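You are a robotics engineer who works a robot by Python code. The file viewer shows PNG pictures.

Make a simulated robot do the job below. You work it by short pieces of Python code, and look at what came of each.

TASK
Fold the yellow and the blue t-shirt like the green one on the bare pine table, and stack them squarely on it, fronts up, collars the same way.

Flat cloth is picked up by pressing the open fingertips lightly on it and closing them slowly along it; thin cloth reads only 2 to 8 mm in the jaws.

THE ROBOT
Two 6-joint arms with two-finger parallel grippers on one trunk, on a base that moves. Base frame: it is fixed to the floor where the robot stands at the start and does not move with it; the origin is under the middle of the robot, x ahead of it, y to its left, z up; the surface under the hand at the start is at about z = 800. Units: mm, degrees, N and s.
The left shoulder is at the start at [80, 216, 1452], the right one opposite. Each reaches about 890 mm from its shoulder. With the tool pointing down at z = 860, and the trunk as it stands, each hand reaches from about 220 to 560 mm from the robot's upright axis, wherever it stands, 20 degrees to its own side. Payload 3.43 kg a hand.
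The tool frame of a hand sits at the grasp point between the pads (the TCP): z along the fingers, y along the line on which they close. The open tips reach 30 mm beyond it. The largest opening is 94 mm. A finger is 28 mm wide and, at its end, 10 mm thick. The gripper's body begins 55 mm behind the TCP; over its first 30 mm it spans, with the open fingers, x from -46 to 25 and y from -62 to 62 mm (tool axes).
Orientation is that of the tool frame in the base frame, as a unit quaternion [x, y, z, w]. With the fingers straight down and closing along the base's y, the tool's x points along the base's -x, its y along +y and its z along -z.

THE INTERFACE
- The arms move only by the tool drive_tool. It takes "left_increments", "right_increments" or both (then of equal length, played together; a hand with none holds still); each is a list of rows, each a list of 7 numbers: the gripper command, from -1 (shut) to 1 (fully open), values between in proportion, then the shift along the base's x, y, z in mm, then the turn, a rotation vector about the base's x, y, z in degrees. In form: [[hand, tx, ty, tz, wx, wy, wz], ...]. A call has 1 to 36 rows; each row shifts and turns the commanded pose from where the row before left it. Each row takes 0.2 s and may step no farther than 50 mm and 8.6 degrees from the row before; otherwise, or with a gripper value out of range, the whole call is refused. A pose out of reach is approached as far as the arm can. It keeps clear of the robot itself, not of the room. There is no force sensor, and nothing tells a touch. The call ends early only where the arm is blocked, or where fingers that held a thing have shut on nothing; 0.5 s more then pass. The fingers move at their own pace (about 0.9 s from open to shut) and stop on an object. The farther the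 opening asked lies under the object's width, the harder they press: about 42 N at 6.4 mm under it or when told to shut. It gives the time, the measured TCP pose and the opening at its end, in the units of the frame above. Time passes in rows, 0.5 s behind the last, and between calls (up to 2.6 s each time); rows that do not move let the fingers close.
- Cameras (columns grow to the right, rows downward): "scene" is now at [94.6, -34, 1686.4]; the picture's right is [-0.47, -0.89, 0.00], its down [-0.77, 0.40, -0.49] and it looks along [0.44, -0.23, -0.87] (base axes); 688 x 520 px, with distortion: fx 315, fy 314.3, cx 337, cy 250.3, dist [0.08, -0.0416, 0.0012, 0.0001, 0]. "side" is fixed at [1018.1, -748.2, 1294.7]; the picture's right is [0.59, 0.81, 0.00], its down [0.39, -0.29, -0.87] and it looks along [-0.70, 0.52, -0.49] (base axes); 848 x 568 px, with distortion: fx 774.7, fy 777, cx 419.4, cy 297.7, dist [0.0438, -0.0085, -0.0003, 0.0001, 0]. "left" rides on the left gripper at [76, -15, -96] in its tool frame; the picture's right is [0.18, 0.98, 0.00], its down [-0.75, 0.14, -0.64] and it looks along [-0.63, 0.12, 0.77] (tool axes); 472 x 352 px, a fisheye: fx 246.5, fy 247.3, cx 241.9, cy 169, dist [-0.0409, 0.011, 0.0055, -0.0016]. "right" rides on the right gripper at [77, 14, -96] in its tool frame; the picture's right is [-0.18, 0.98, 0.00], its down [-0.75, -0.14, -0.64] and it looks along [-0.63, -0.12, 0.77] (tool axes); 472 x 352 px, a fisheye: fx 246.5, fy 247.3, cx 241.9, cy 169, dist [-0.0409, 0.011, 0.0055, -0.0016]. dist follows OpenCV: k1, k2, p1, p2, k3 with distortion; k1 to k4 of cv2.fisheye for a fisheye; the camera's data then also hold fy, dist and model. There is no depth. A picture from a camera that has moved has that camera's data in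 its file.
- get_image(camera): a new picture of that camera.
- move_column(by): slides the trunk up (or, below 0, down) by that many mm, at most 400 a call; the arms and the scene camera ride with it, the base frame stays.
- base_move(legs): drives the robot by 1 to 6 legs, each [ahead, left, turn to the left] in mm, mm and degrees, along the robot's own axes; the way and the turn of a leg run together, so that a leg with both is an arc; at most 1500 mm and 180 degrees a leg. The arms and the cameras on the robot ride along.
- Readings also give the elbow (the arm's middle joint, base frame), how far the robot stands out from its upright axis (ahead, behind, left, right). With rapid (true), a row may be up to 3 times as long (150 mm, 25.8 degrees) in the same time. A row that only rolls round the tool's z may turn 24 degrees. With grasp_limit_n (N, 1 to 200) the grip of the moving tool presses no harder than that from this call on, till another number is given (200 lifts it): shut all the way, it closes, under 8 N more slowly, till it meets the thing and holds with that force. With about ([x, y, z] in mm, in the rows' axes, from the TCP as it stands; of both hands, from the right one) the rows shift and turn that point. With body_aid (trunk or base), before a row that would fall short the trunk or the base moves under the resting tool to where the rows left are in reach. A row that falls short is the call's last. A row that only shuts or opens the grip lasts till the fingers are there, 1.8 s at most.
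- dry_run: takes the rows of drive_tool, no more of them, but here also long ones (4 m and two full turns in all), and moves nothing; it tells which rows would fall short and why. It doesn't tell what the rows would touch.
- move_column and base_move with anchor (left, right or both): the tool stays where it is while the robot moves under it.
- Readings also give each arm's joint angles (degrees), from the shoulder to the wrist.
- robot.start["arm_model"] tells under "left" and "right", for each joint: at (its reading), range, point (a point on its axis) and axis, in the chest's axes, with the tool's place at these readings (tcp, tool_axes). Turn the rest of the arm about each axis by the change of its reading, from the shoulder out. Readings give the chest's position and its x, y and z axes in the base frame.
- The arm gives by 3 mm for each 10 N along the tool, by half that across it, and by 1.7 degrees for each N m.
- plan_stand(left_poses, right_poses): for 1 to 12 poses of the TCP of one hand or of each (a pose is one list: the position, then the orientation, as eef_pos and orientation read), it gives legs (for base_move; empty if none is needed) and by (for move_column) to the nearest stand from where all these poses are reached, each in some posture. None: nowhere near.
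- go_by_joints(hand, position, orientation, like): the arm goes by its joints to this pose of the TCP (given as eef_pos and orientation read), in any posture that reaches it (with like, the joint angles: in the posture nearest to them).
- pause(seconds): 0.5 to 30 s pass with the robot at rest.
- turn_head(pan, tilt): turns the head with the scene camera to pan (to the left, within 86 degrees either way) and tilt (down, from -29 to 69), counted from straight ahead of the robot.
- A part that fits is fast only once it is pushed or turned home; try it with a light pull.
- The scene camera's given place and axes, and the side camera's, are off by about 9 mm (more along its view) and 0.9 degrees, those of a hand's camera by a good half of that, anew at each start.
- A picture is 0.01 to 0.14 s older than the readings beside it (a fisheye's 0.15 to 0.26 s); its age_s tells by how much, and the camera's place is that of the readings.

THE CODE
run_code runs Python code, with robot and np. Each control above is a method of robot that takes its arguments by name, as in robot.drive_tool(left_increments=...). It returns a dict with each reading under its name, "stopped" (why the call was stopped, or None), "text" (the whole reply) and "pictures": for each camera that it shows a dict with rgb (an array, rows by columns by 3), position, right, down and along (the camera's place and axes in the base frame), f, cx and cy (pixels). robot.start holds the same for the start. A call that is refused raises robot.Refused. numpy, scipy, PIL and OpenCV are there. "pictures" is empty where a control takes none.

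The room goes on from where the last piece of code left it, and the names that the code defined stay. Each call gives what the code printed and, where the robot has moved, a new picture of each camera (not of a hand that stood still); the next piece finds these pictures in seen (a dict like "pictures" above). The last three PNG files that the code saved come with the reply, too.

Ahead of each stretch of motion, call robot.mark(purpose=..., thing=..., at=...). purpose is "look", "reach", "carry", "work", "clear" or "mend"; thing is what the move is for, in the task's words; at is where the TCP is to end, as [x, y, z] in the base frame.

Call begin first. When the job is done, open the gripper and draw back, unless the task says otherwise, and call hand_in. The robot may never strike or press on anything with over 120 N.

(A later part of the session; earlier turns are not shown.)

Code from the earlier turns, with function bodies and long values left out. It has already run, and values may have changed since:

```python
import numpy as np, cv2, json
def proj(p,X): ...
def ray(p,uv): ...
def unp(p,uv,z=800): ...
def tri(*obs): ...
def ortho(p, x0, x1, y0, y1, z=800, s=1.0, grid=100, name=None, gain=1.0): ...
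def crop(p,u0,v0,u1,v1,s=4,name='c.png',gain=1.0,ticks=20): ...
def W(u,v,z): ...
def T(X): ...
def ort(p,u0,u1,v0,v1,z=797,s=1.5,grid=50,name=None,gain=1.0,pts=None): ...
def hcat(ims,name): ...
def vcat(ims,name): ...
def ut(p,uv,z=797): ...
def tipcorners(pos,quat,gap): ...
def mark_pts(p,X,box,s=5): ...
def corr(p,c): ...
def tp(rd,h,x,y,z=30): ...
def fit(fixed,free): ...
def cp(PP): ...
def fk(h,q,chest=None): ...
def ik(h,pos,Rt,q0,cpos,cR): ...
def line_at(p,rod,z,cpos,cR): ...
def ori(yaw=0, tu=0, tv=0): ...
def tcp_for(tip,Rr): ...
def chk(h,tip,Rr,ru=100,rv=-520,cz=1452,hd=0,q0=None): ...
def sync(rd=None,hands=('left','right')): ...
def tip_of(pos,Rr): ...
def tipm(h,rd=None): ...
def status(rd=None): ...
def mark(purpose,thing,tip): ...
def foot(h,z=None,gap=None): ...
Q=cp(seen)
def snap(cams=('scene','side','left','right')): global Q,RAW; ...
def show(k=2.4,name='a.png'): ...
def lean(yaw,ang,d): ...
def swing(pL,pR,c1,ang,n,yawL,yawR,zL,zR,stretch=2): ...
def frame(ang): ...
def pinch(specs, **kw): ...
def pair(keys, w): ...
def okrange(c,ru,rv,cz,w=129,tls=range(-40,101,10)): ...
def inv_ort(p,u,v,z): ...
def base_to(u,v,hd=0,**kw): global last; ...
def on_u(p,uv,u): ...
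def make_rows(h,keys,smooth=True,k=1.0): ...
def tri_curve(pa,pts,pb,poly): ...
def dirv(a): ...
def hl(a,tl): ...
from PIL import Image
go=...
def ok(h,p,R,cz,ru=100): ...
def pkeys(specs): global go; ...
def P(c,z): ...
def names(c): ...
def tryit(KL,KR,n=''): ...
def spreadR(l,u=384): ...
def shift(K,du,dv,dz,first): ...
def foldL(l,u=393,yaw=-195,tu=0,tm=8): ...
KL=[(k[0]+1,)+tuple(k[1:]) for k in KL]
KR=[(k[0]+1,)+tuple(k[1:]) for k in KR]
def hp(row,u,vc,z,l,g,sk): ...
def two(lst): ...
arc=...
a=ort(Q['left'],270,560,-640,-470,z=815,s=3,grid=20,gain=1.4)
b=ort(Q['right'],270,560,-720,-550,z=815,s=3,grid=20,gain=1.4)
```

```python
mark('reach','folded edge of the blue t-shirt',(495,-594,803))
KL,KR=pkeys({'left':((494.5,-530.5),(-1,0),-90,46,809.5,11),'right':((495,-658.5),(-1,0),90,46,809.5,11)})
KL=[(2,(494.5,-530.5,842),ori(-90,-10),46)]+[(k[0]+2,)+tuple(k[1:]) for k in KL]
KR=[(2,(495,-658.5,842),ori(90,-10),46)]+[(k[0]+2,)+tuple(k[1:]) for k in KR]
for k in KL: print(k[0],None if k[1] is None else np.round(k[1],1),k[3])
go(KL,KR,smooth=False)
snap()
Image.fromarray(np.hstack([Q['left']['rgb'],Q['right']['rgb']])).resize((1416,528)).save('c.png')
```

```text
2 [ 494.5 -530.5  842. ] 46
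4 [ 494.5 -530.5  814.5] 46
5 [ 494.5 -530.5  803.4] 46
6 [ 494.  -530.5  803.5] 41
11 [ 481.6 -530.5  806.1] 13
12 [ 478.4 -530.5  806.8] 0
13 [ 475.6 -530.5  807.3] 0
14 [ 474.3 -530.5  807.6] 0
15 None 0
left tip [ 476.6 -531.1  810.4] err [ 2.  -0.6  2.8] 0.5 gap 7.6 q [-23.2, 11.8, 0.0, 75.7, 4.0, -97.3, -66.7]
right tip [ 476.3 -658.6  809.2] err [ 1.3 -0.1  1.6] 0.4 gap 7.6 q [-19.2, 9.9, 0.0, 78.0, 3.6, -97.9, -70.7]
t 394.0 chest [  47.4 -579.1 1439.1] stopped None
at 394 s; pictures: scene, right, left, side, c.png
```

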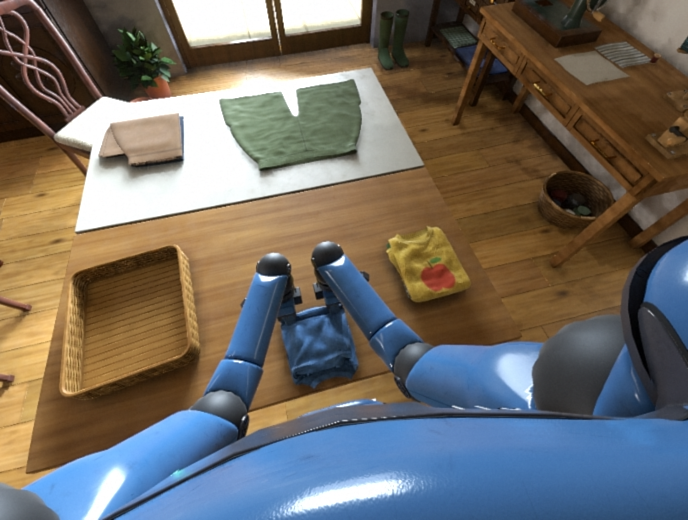

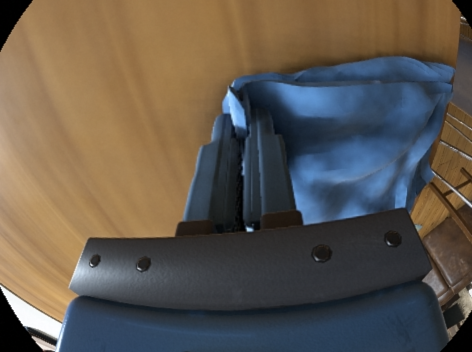

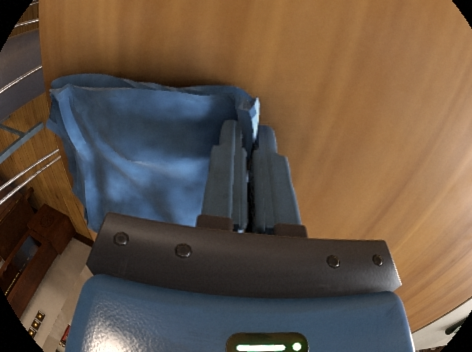

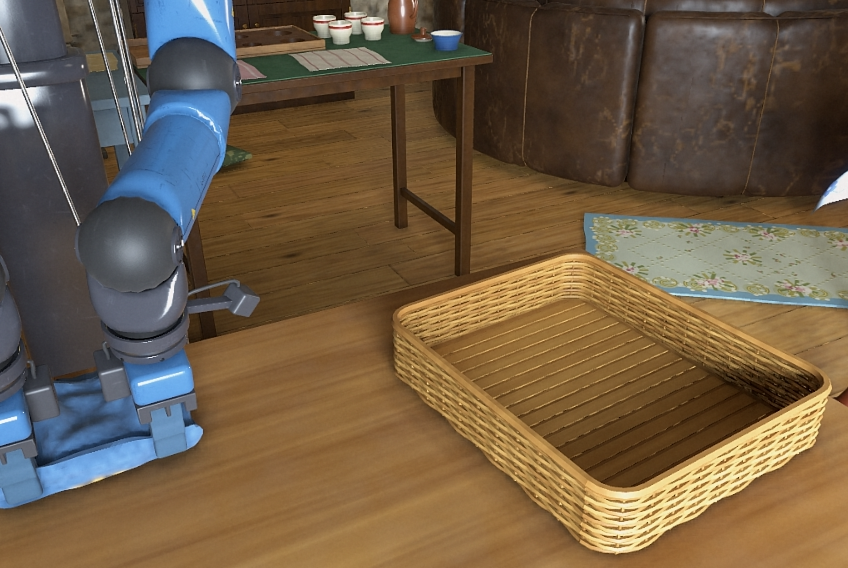

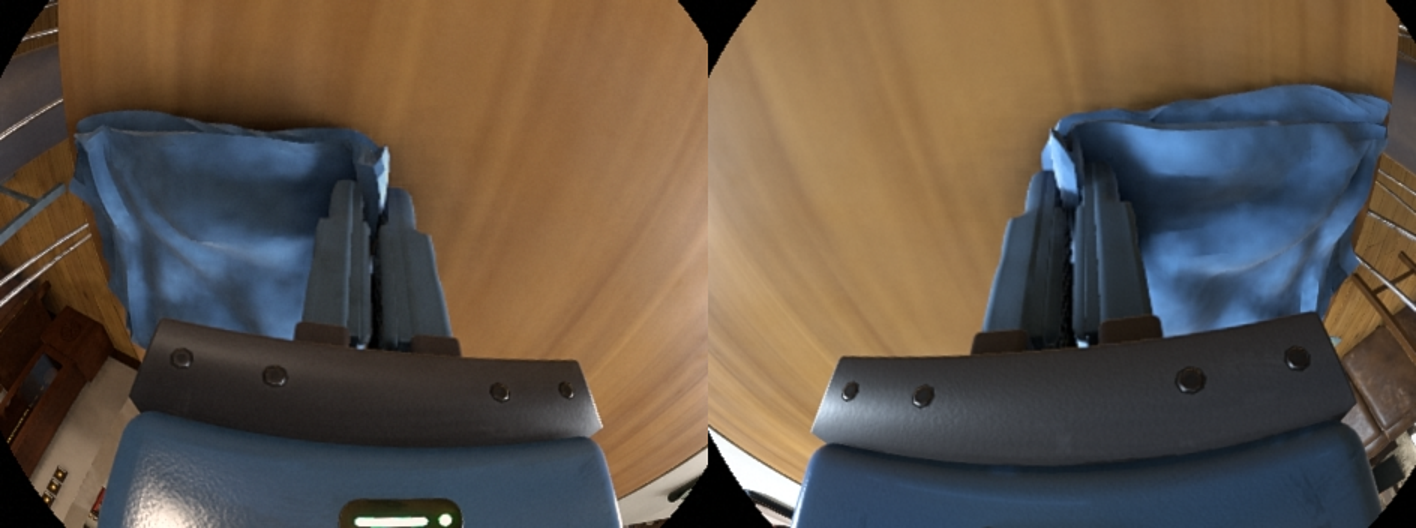

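```python
mark('carry','blue t-shirt to the stack',(690,-955,1090))
def two2(lst,w=127.5):
    A=[((r,(u,vc+w/2,z),ori(-90,l),g),(r,(u,vc-w/2,z),ori(90,l),g)) for r,u,vc,z,l,g in lst]
    return [a[0] for a in A],[a[1] for a in A]
go(*two2([(3,480,-594.7,850,-1,0),(7,497,-594.7,935,13,0),(11,545,-594.7,1020,23,0),(15,625,-594.7,1092,31,0)]))
snap()
ort(Q['scene'],380,720,-1100,-820,z=852,s=3,grid=20,name='a.png',gain=1.2)
```

```text
left tip [ 625.4 -530.9 1091.9] err [ 0.3 -0.1 -0.1] 0.3 gap 7.2 q [-24.1, 18.6, 0.0, 113.5, -12.7, -103.0, -72.0]
right tip [ 625.8 -658.7 1092.4] err [ 0.8 -0.1  0.4] 0.4 gap 7.2 q [-20.1, 17.3, 0.0, 115.7, -10.9, -103.3, -75.0]
t 397.7 chest [  48.3 -579.2 1439.1] stopped None
at 398 s; pictures: scene, right, left, side, a.png
```

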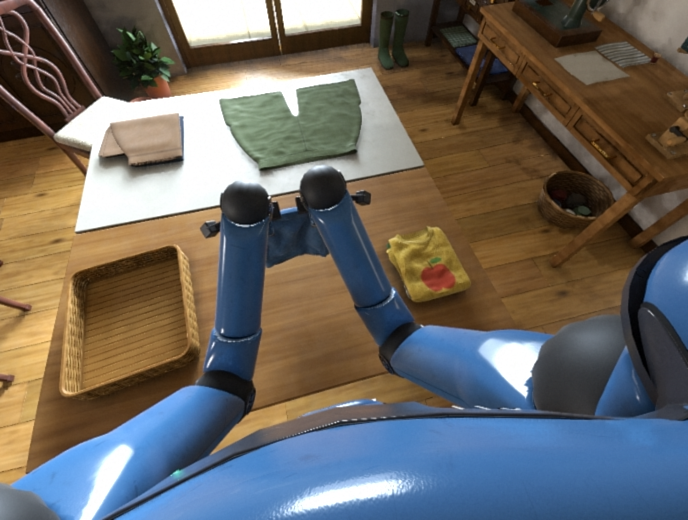

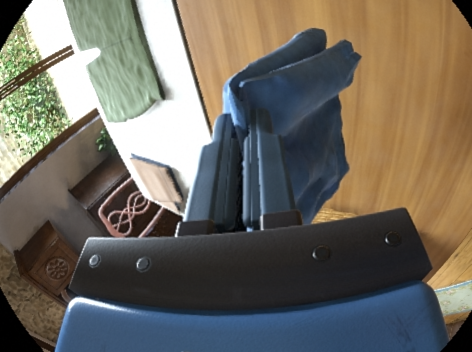

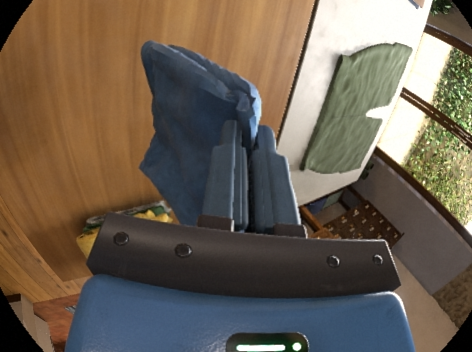

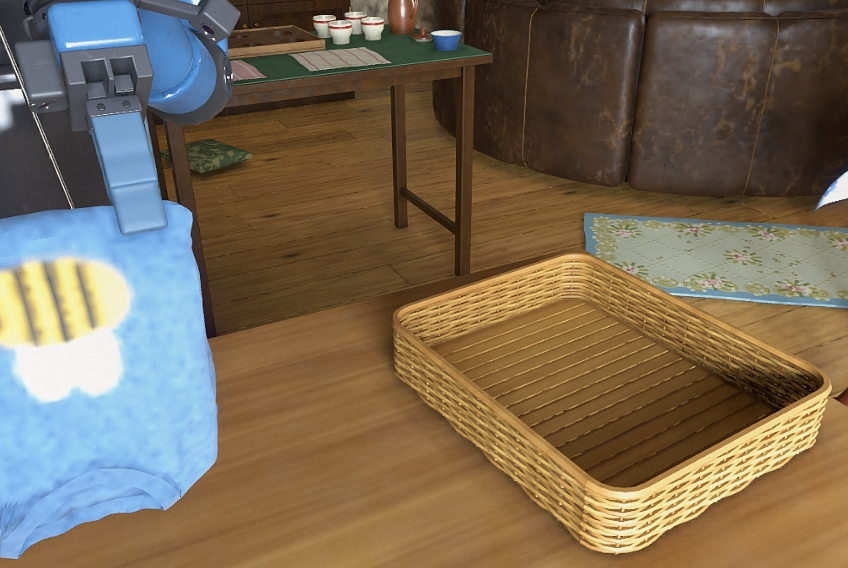

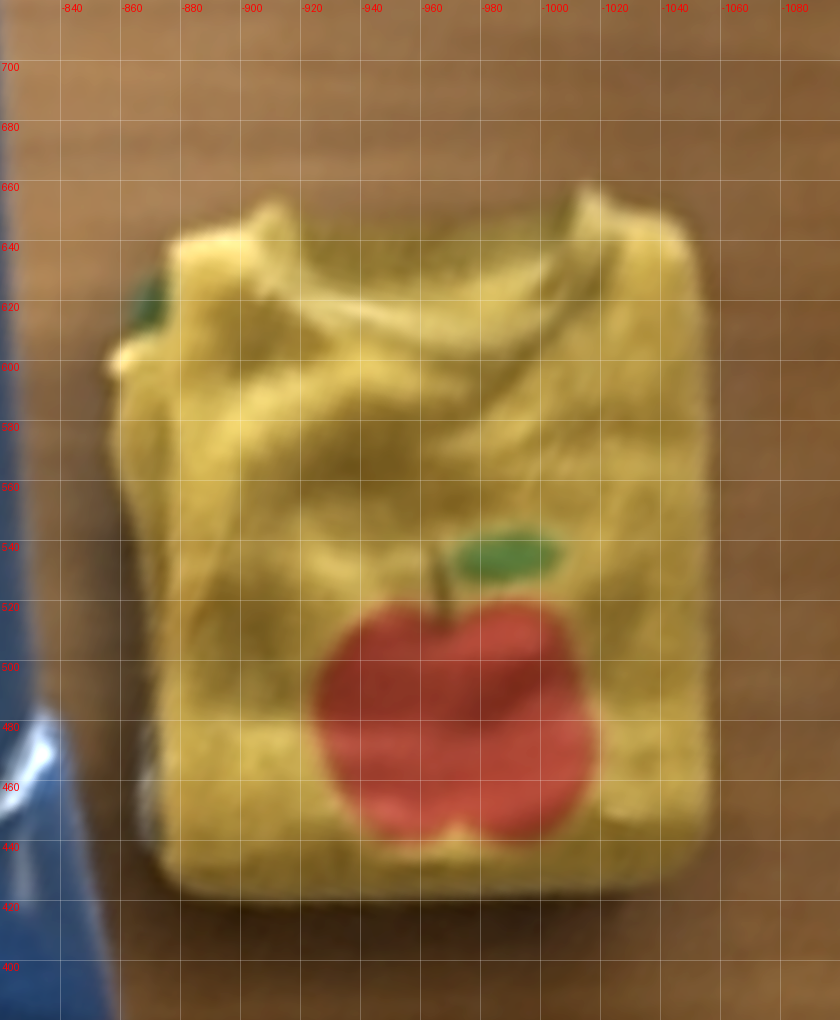

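```python
crop(Q['left'],110,10,290,240,s=4,name='a.png',gain=1.6)
crop(Q['right'],210,10,390,240,s=4,name='b.png',gain=1.6)
crop(Q['scene'],250,200,350,280,s=9,name='c.png',gain=1.8,ticks=10)
for uu in (600,615,630,645):
    print(uu,[np.round(on_u(Q['side'],px,uu)) for px in ((217,459),(181,497),(8,559),(188,208))])
```

```text
600 [array([[ 600., -507.,  874.]]), array([[ 600., -540.,  848.]]), array([[ 600., -667.,  843.]]), array([[ 600., -497., 1092.]])]
615 [array([[ 615., -509.,  886.]]), array([[ 615., -541.,  861.]]), array([[ 615., -664.,  856.]]), array([[ 615., -500., 1098.]])]
630 [array([[ 630., -511.,  898.]]), array([[ 630., -542.,  873.]]), array([[ 630., -662.,  869.]]), array([[ 630., -502., 1104.]])]
645 [array([[ 645., -513.,  910.]]), array([[ 645., -543.,  886.]]), array([[ 645., -660.,  882.]]), array([[ 645., -504., 1110.]])]
at 398 s; pictures: a.png, b.png, c.png
```

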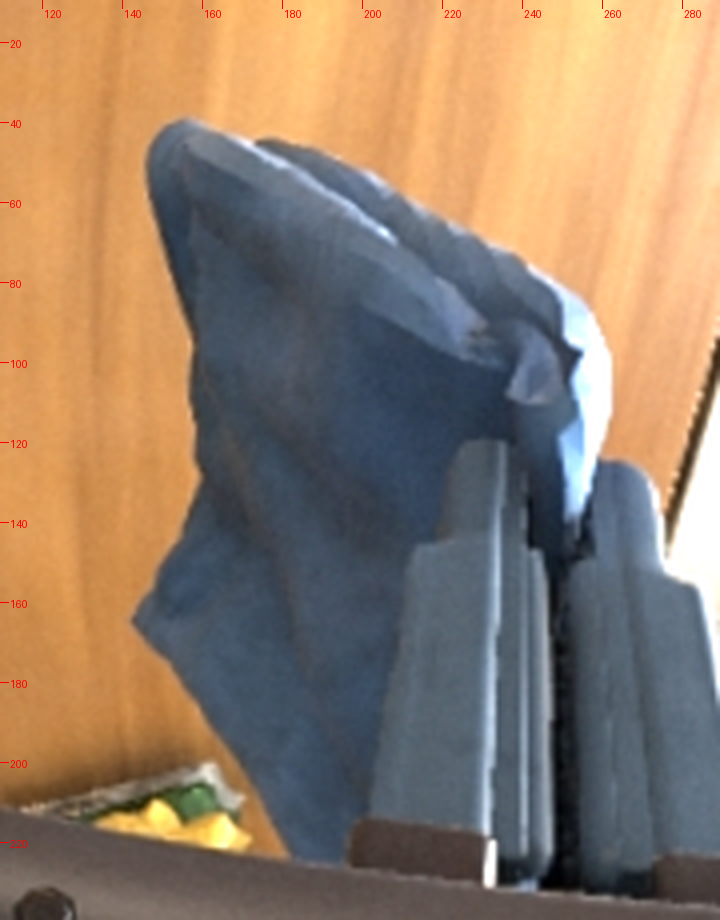

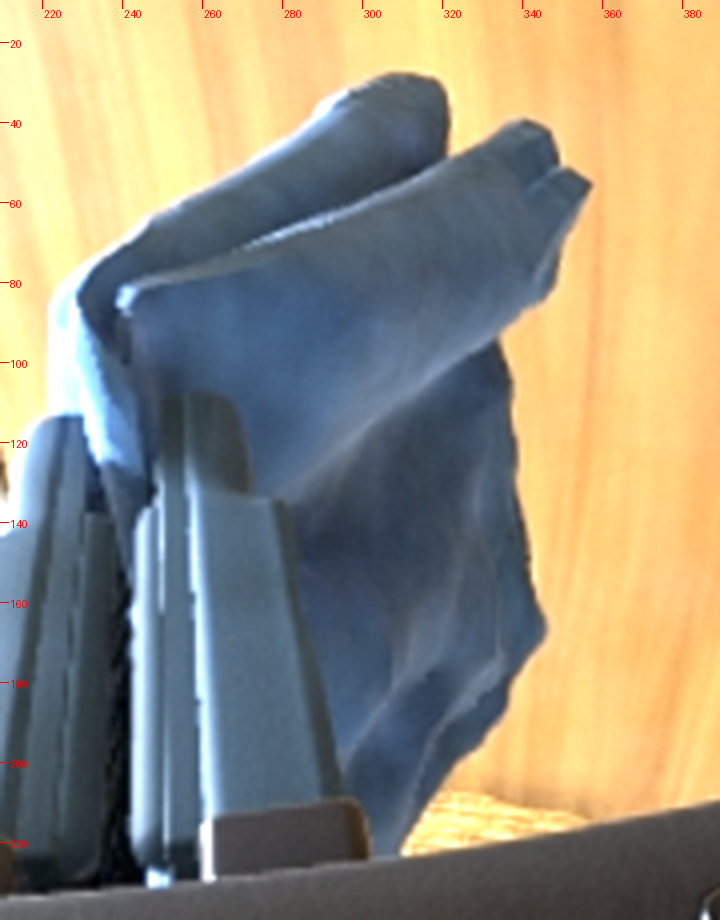

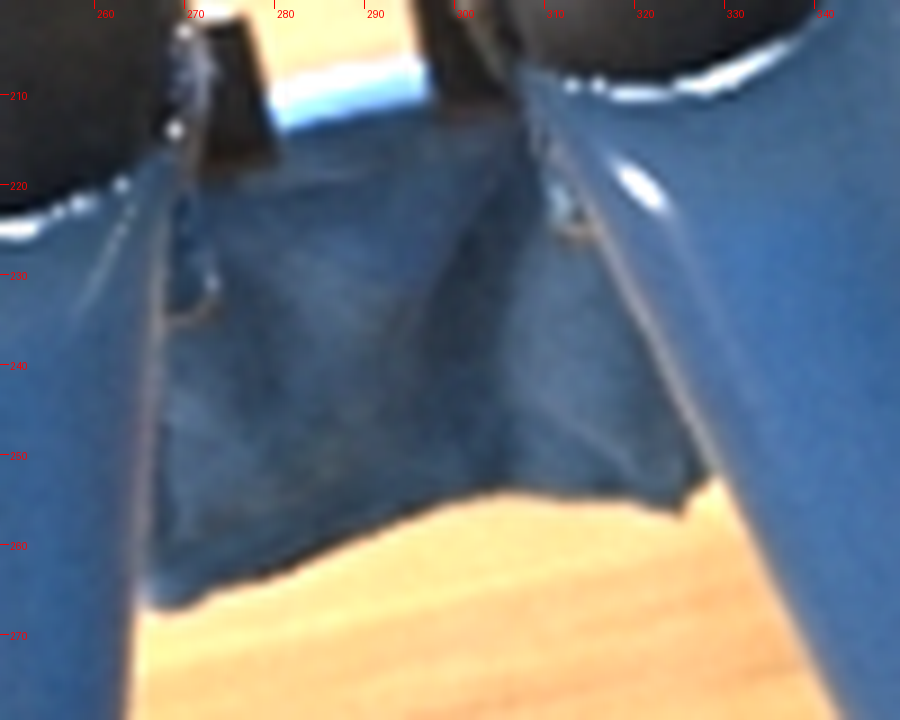

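```python
def triT(*o):
    p,e=tri(*o); return np.round(T(p)),e
print('R hem',triT((Q['right'],(357,56)),(Q['left'],(143,164)),(Q['scene'],(325,257))))
print('L hem',triT((Q['left'],(149,47)),(Q['right'],(346,167)),(Q['scene'],(268,267))))
print('L shoulder',triT((Q['left'],(176,45)),(Q['side'],(217,459))))
for z in (890,900,910): print(z,np.round(ut(Q['right'],(317,30),z)),np.round(ut(Q['left'],(176,45),z)))
```

```text
R hem (array([ 587., -663.,  930.]), [1.7, 3.8, 3.4])
L hem (array([ 596., -508.,  928.]), [4.9, 2.4, 2.7])
L shoulder (array([ 639., -513.,  906.]), [0.7, 0.7])
890 [[ 640. -681.  890.]] [[ 644. -517.  890.]]
900 [[ 637. -683.  900.]] [[ 641. -515.  900.]]
910 [[ 634. -684.  910.]] [[ 638. -513.  910.]]
at 398 s; pictures: none, as the robot has not moved
```

```python
base_to(85,-890)
status()
snap()
ort(Q['scene'],380,760,-1120,-780,z=852,s=2.6,grid=20,name='a.png',gain=1.2)
```

```text
left tip [ 661.2 -837.6 1091.8] err [0. 0. 0.] 0.0 gap 7.2 q [-24.1, 18.6, 0.0, 113.5, -12.7, -102.9, -72.0]
right tip [ 661.7 -965.2 1092.7] err [0. 0. 0.] 0.0 gap 7.2 q [-20.2, 17.3, 0.0, 115.7, -10.9, -103.3, -75.0]
t 401.2 chest [  84.  -886.1 1439.1] stopped None
left tip [ 661.2 -837.6 1091.8] err [0. 0. 0.] 0.0 gap 7.2 q [-24.1, 18.6, 0.0, 113.5, -12.7, -102.9, -72.0]
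right tip [ 661.7 -965.2 1092.7] err [0. 0. 0.] 0.0 gap 7.2 q [-20.2, 17.3, 0.0, 115.7, -10.9, -103.3, -75.0]
t 401.2 chest [  84.  -886.1 1439.1] stopped None
at 402 s; pictures: scene, right, left, side, a.png
```

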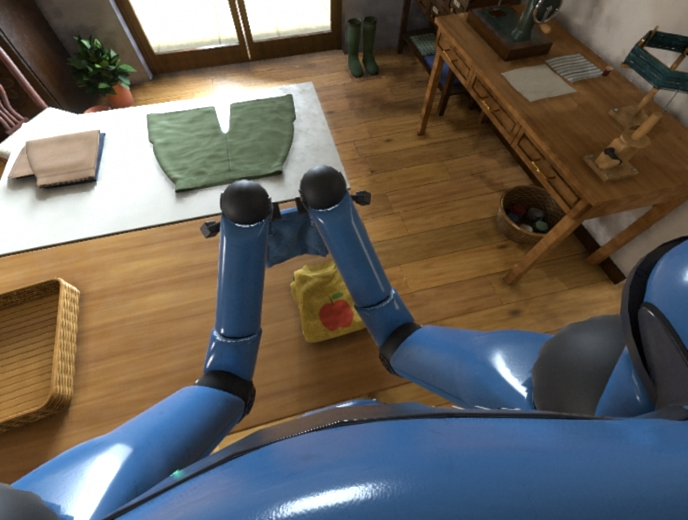

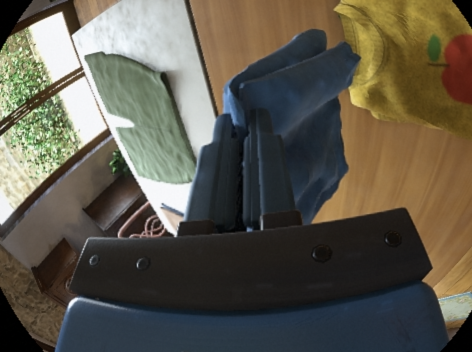

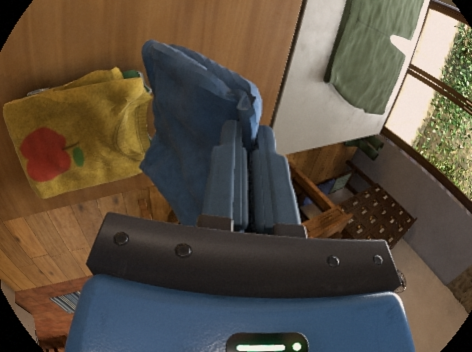

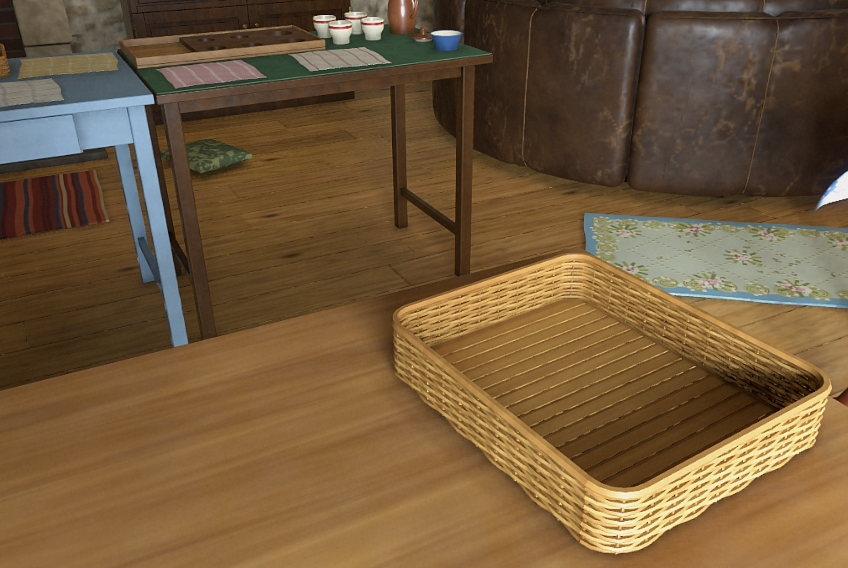

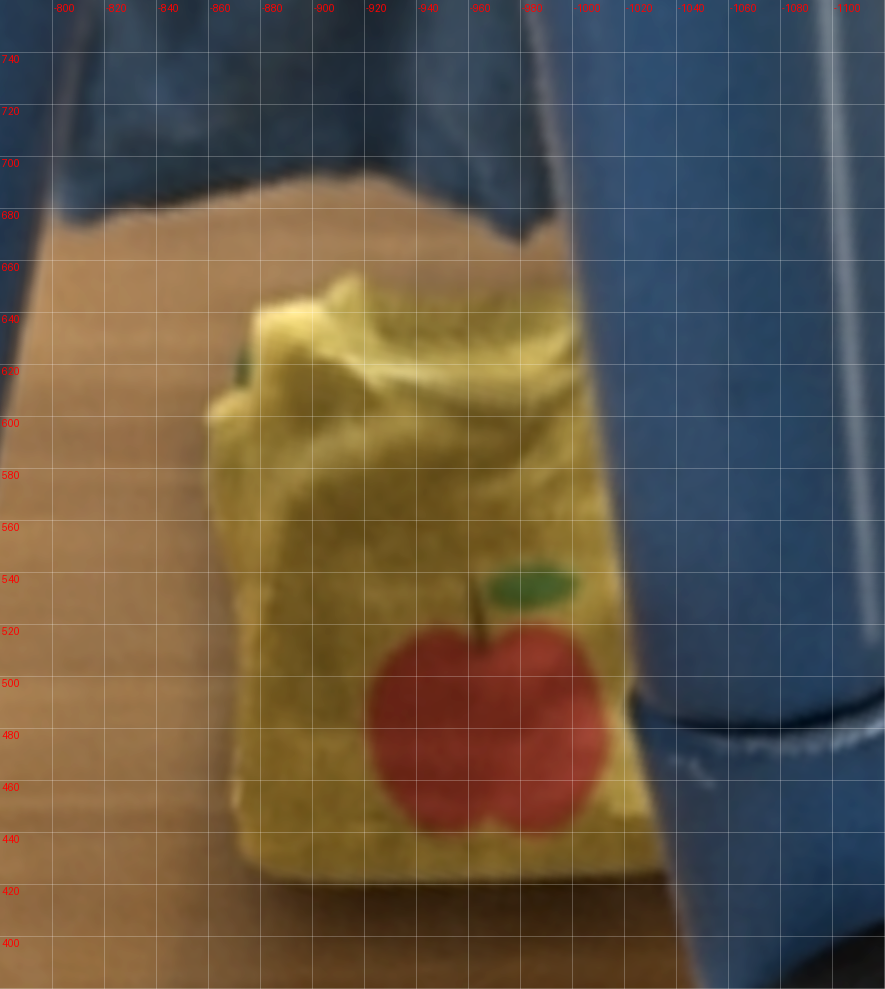

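```python
mark('carry','blue t-shirt onto the stack',(468,-962,876))
KL,KR=pair([(3,(700,-942,1075),0.6,31,0),(6,(718,-955,1030),1.3,31,0),(8,(712,-955,1008),1.3,31,0),(11,(660,-956,1005),1.3,33,0),(14,(608,-958,990),1.3,34,0),(18,(540,-960,943),1.3,34,0),(21,(494,-961,901),1.3,31,0),(24,(469,-962,877),1.3,28,0)],127.5)
print(KL[-1][1],KR[-1][1],np.round(KL[-1][2].as_matrix()[:,2],2))
go(KL,KR)
snap()
ort(Q['scene'],380,720,-1120,-800,z=868,s=2.8,grid=20,name='a.png',gain=1.3)
Image.fromarray(np.hstack([Q['left']['rgb'],Q['right']['rgb']])).resize((1416,528)).save('c.png')
```

```text
(np.float64(467.5536824847352), np.float64(-898.266408655678), np.float64(877.0)) (np.float64(470.4463175152648), np.float64(-1025.7335913443221), np.float64(877.0)) [ 0.47 -0.06 -0.88]
left tip [ 467.6 -900.5  876.5] err [ 0.1 -2.2 -0.5] 0.1 gap 7.2 q [-49.9, -8.9, 0.0, 107.2, -21.8, -80.6, -38.6]
right tip [  470.9 -1028.6   876.8] err [ 0.4 -3.  -0.2] 0.3 gap 7.2 q [-20.4, -23.5, 0.0, 118.8, -9.2, -68.8, -69.4]
t 407.6 chest [  84.6 -889.5 1439.1] stopped None
at 408 s; pictures: scene, right, left, side, a.png, c.png
```

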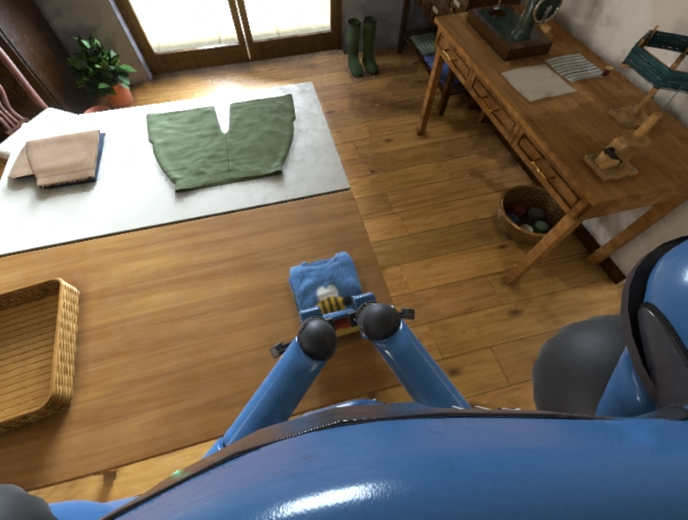

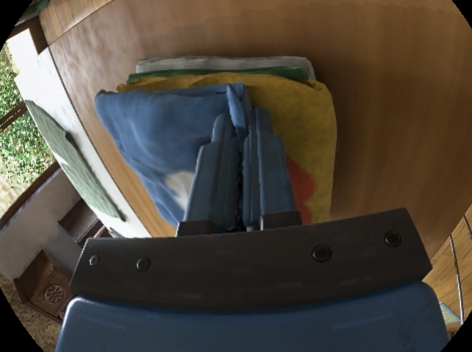

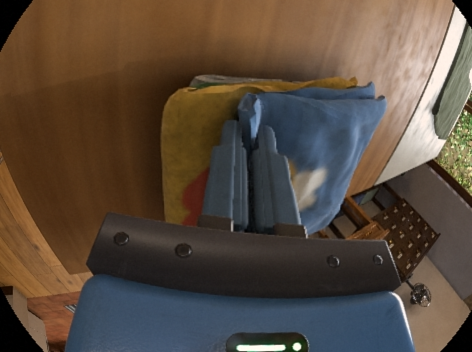

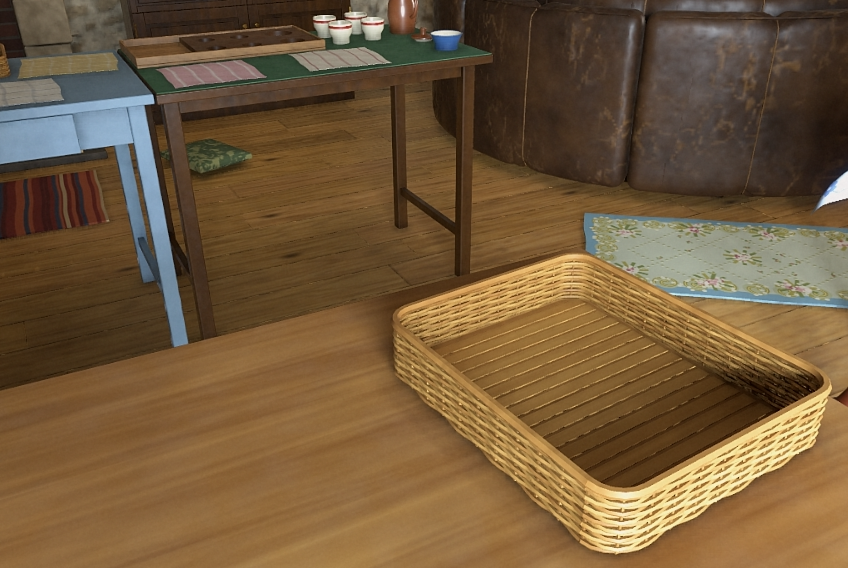

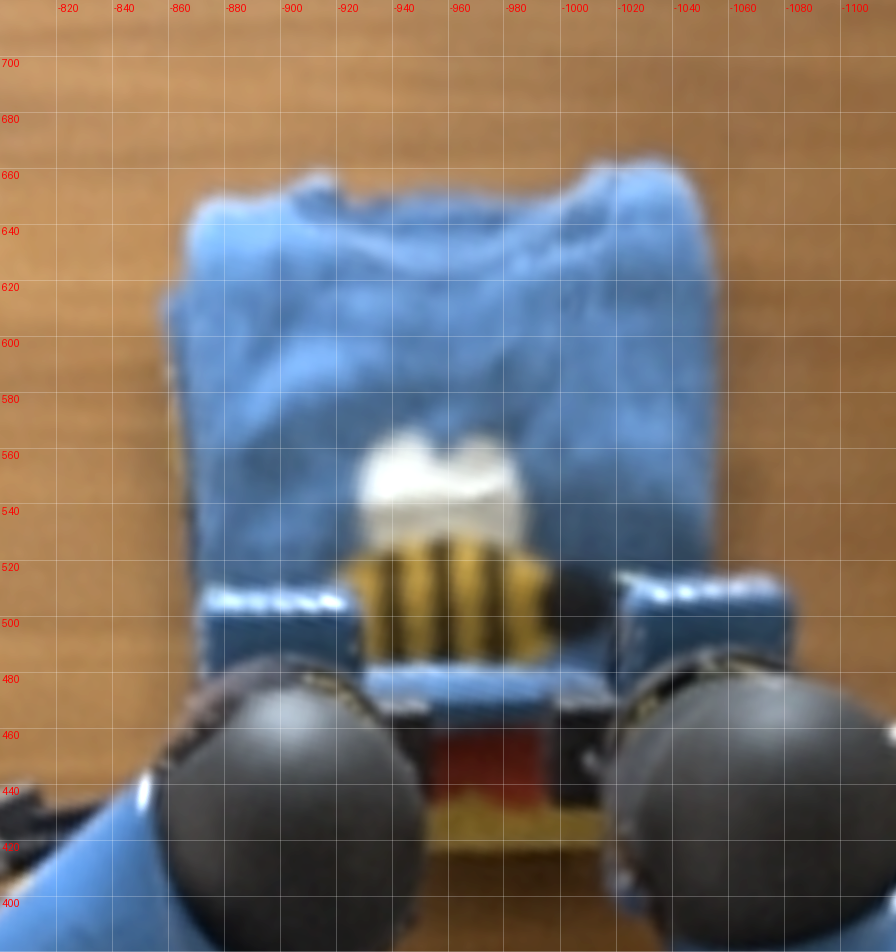

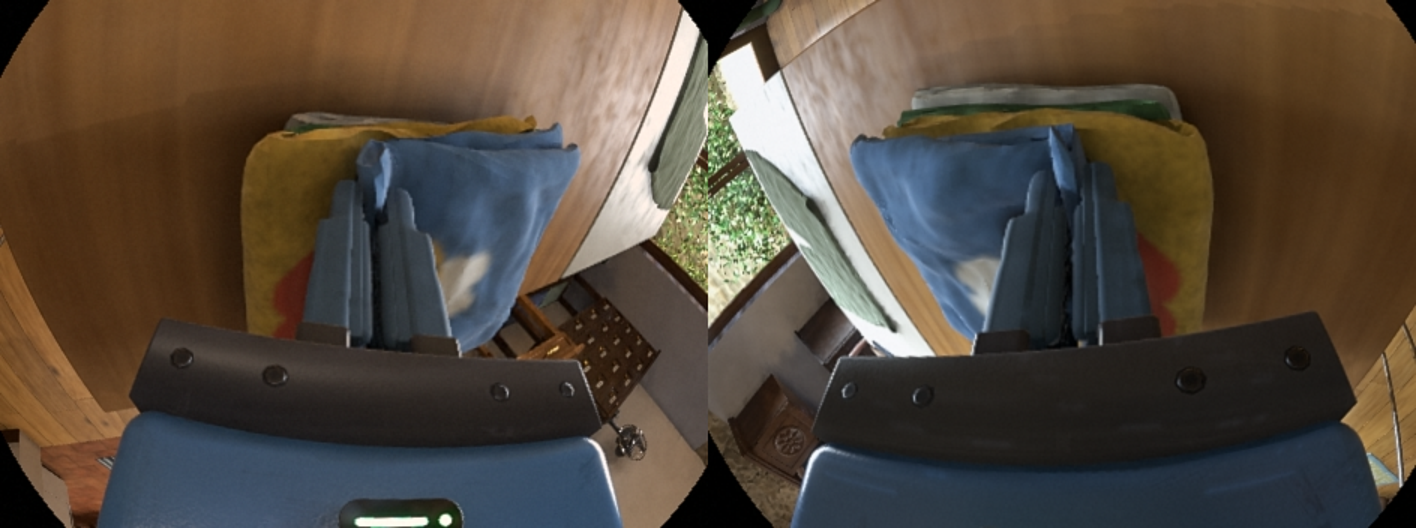

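```python
mark('clear','blue t-shirt on the stack',(425,-961,930))
KL,KR=pair([(2,(464,-960,875),1.0,28,0),(4,(461,-960,877),1.0,25,24),(8,(424,-960,878),1.0,8,24),(11,(424,-960,935),1.0,6,30)],127.5)
go(KL,KR)
snap()
ort(Q['scene'],380,720,-1120,-800,z=868,s=2.8,grid=20,name='a.png',gain=1.3)
Image.fromarray(np.hstack([Q['left']['rgb'],Q['right']['rgb']])).resize((1416,528)).save('c.png')
```

```text
left tip [ 423.  -898.4  935.3] err [ 0.1 -2.3  0.3] 0.5 gap 30.4 q [-44.0, -2.8, 0.0, 116.4, -4.7, -109.4, -47.2]
right tip [  424.7 -1026.1   934.5] err [-0.3 -2.4 -0.4] 0.4 gap 31.2 q [-18.3, -14.9, 0.0, 127.7, -1.7, -107.4, -73.4]
t 411.6 chest [  84.2 -889.5 1439.1] stopped None
at 412 s; pictures: scene, right, left, side, a.png, c.png
```

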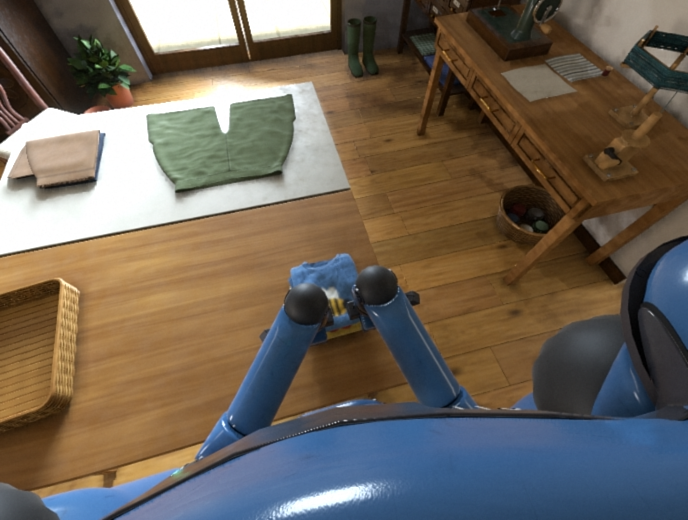

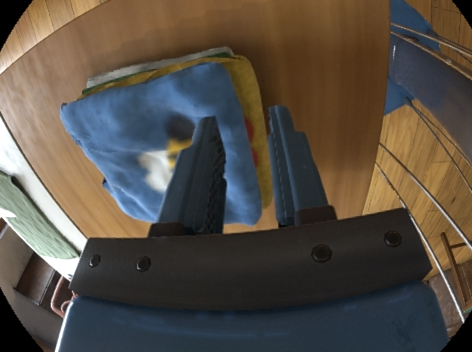

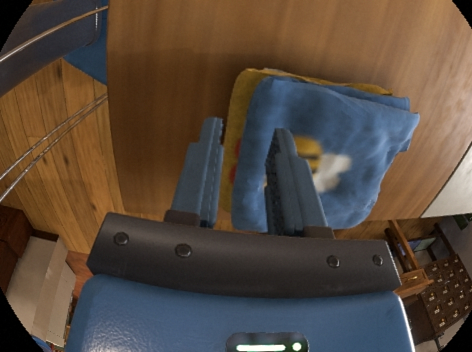

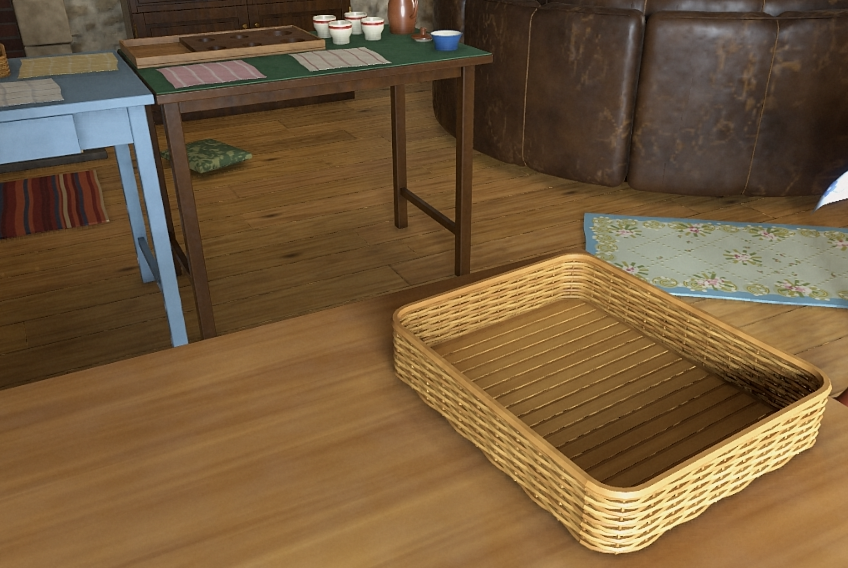

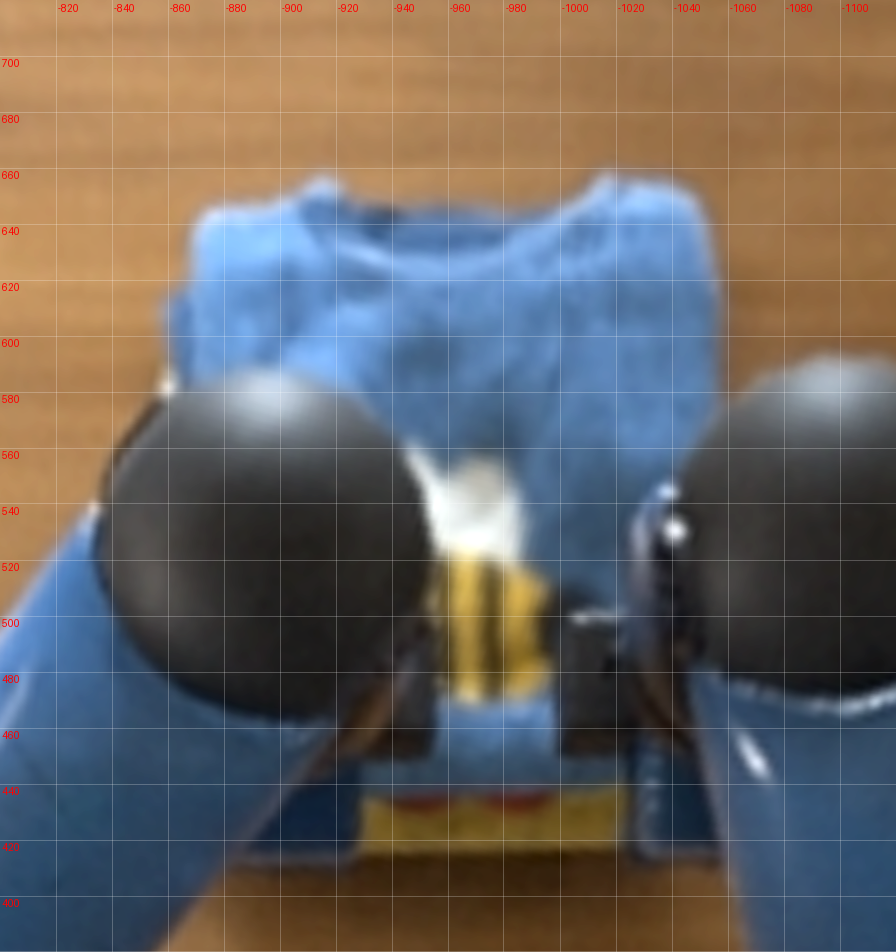

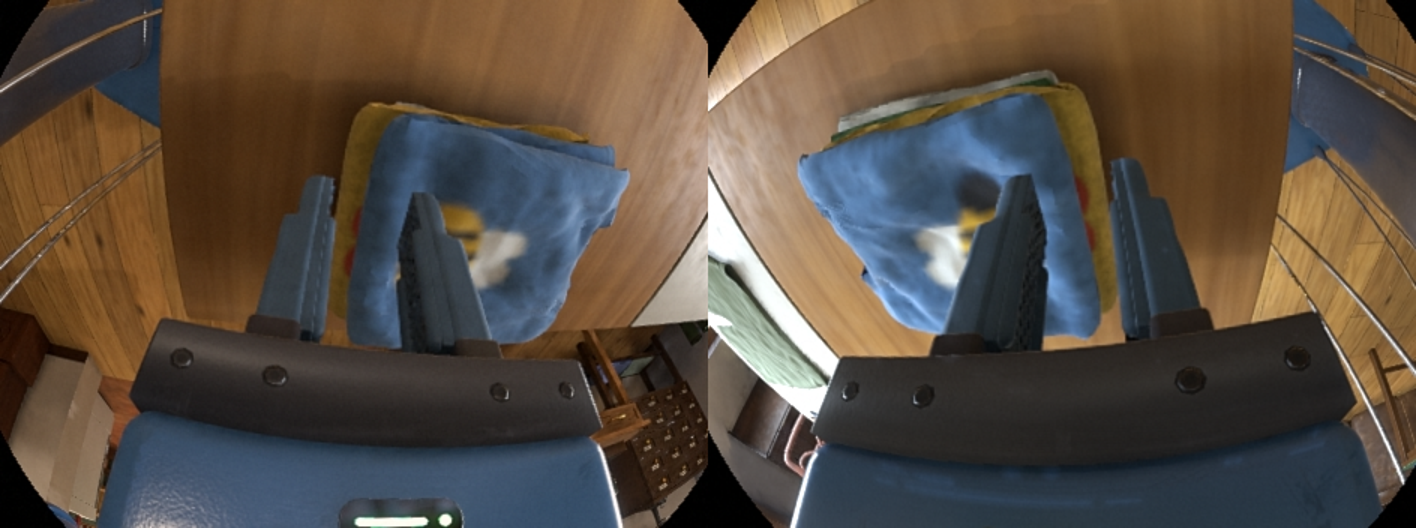

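```python
mark('clear','blue t-shirt on the stack',(470,-690,1010))
go([(3,(432,-850,975),ori(-90,14),50),(8,(470,-690,1010),ori(-90,25),94)],None,quiet=True)
mark('work','pat the blue t-shirt flat on the stack',(525,-963,864))
go(None,[(4,(520,-965,915),ori(90,2),62),(6,(525,-962,885),ori(90,0),62),(9,(525,-962,864),None,62),(10,None,None,62)])
```

```text
left tip [ 469.6 -692.3 1009.9] err [-0.4 -2.4 -0.1] 0.4 gap 94.0 q [-5.4, -18.6, 0.0, 141.1, -2.5, -97.6, -85.7]
right tip [ 525.5 -963.7  864.2] err [ 0.6 -1.9  0.2] 0.3 gap 62.0 q [-21.2, 5.0, 0.0, 94.8, 0.2, -99.9, -68.9]
t 416.1 chest [  84.3 -889.5 1439.1] stopped None
at 416 s; pictures: scene, right, left, side
```

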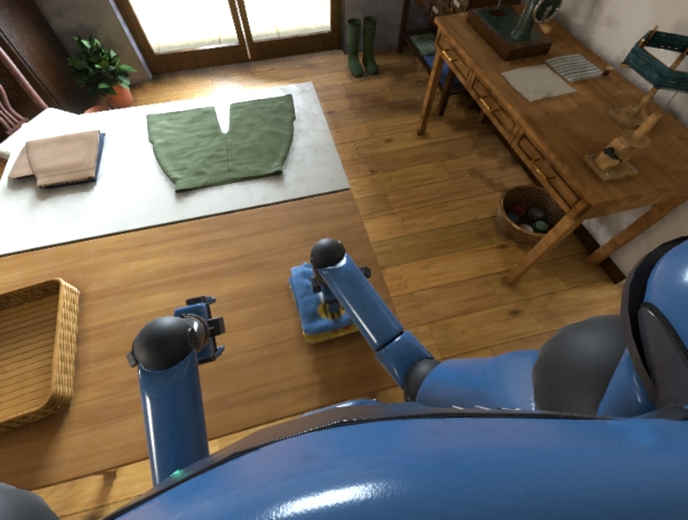

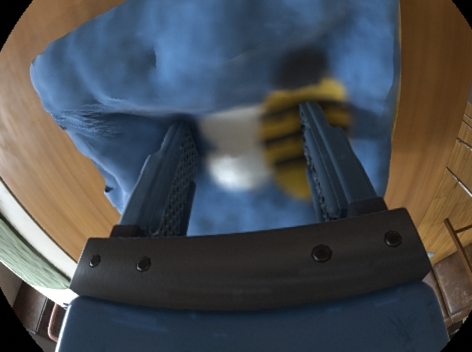

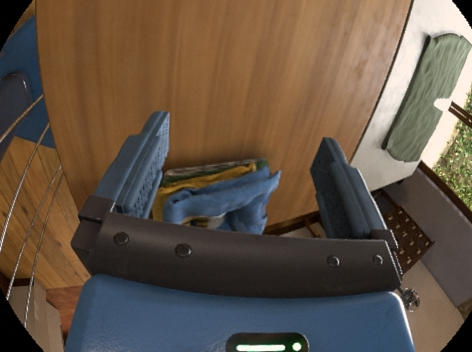

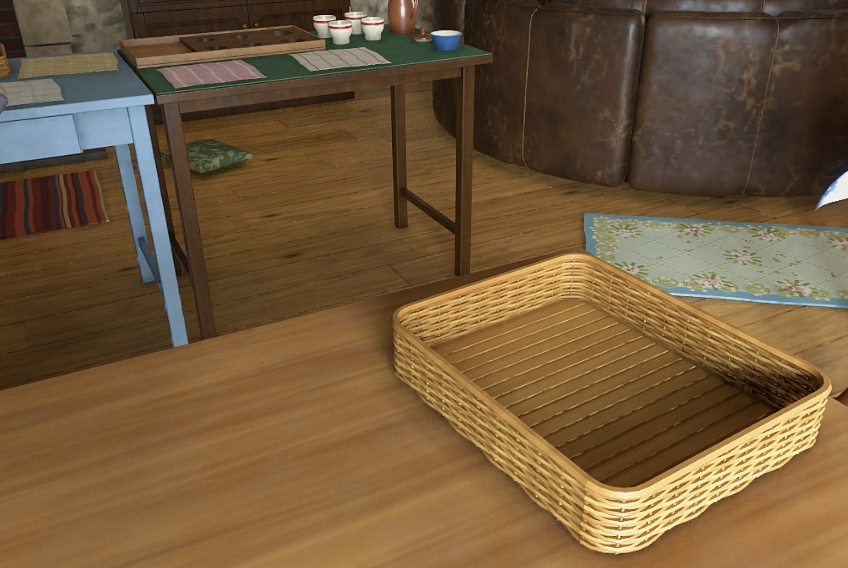

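```python
mark('clear','blue t-shirt on the stack',(470,-1160,1020))
go(None,[(3,(525,-962,925),ori(90,4),66),(6,(505,-1030,990),ori(90,16),85),(10,(470,-1160,1020),ori(90,25),94)])
snap()
ort(Q['scene'],380,720,-1120,-800,z=868,s=2.8,grid=20,name='a.png',gain=1.3)
a=crop(Q['left'],130,130,320,250,s=4,name='x.png',gain=1.5)
b=crop(Q['right'],150,110,370,250,s=4,name='y.png',gain=1.5)
hcat([Image.open('x.png'),Image.open('y.png')],'b.png')
crop(Q['scene'],260,230,400,360,s=7,name='c.png',gain=1.3)
```

```text
left tip [ 469.6 -692.2 1009.9] err [-0.4 -2.3 -0.1] 0.4 gap 94.0 q [-5.4, -18.6, 0.0, 141.1, -2.5, -97.6, -85.7]
right tip [  469.8 -1162.1  1019.8] err [-0.2 -2.2 -0.2] 0.3 gap 92.0 q [15.8, -16.5, 0.0, 141.5, 7.0, -100.9, -102.9]
t 418.9 chest [  84.4 -889.5 1439.1] stopped None
at 419 s; pictures: scene, right, side, y.png, b.png, c.png
```

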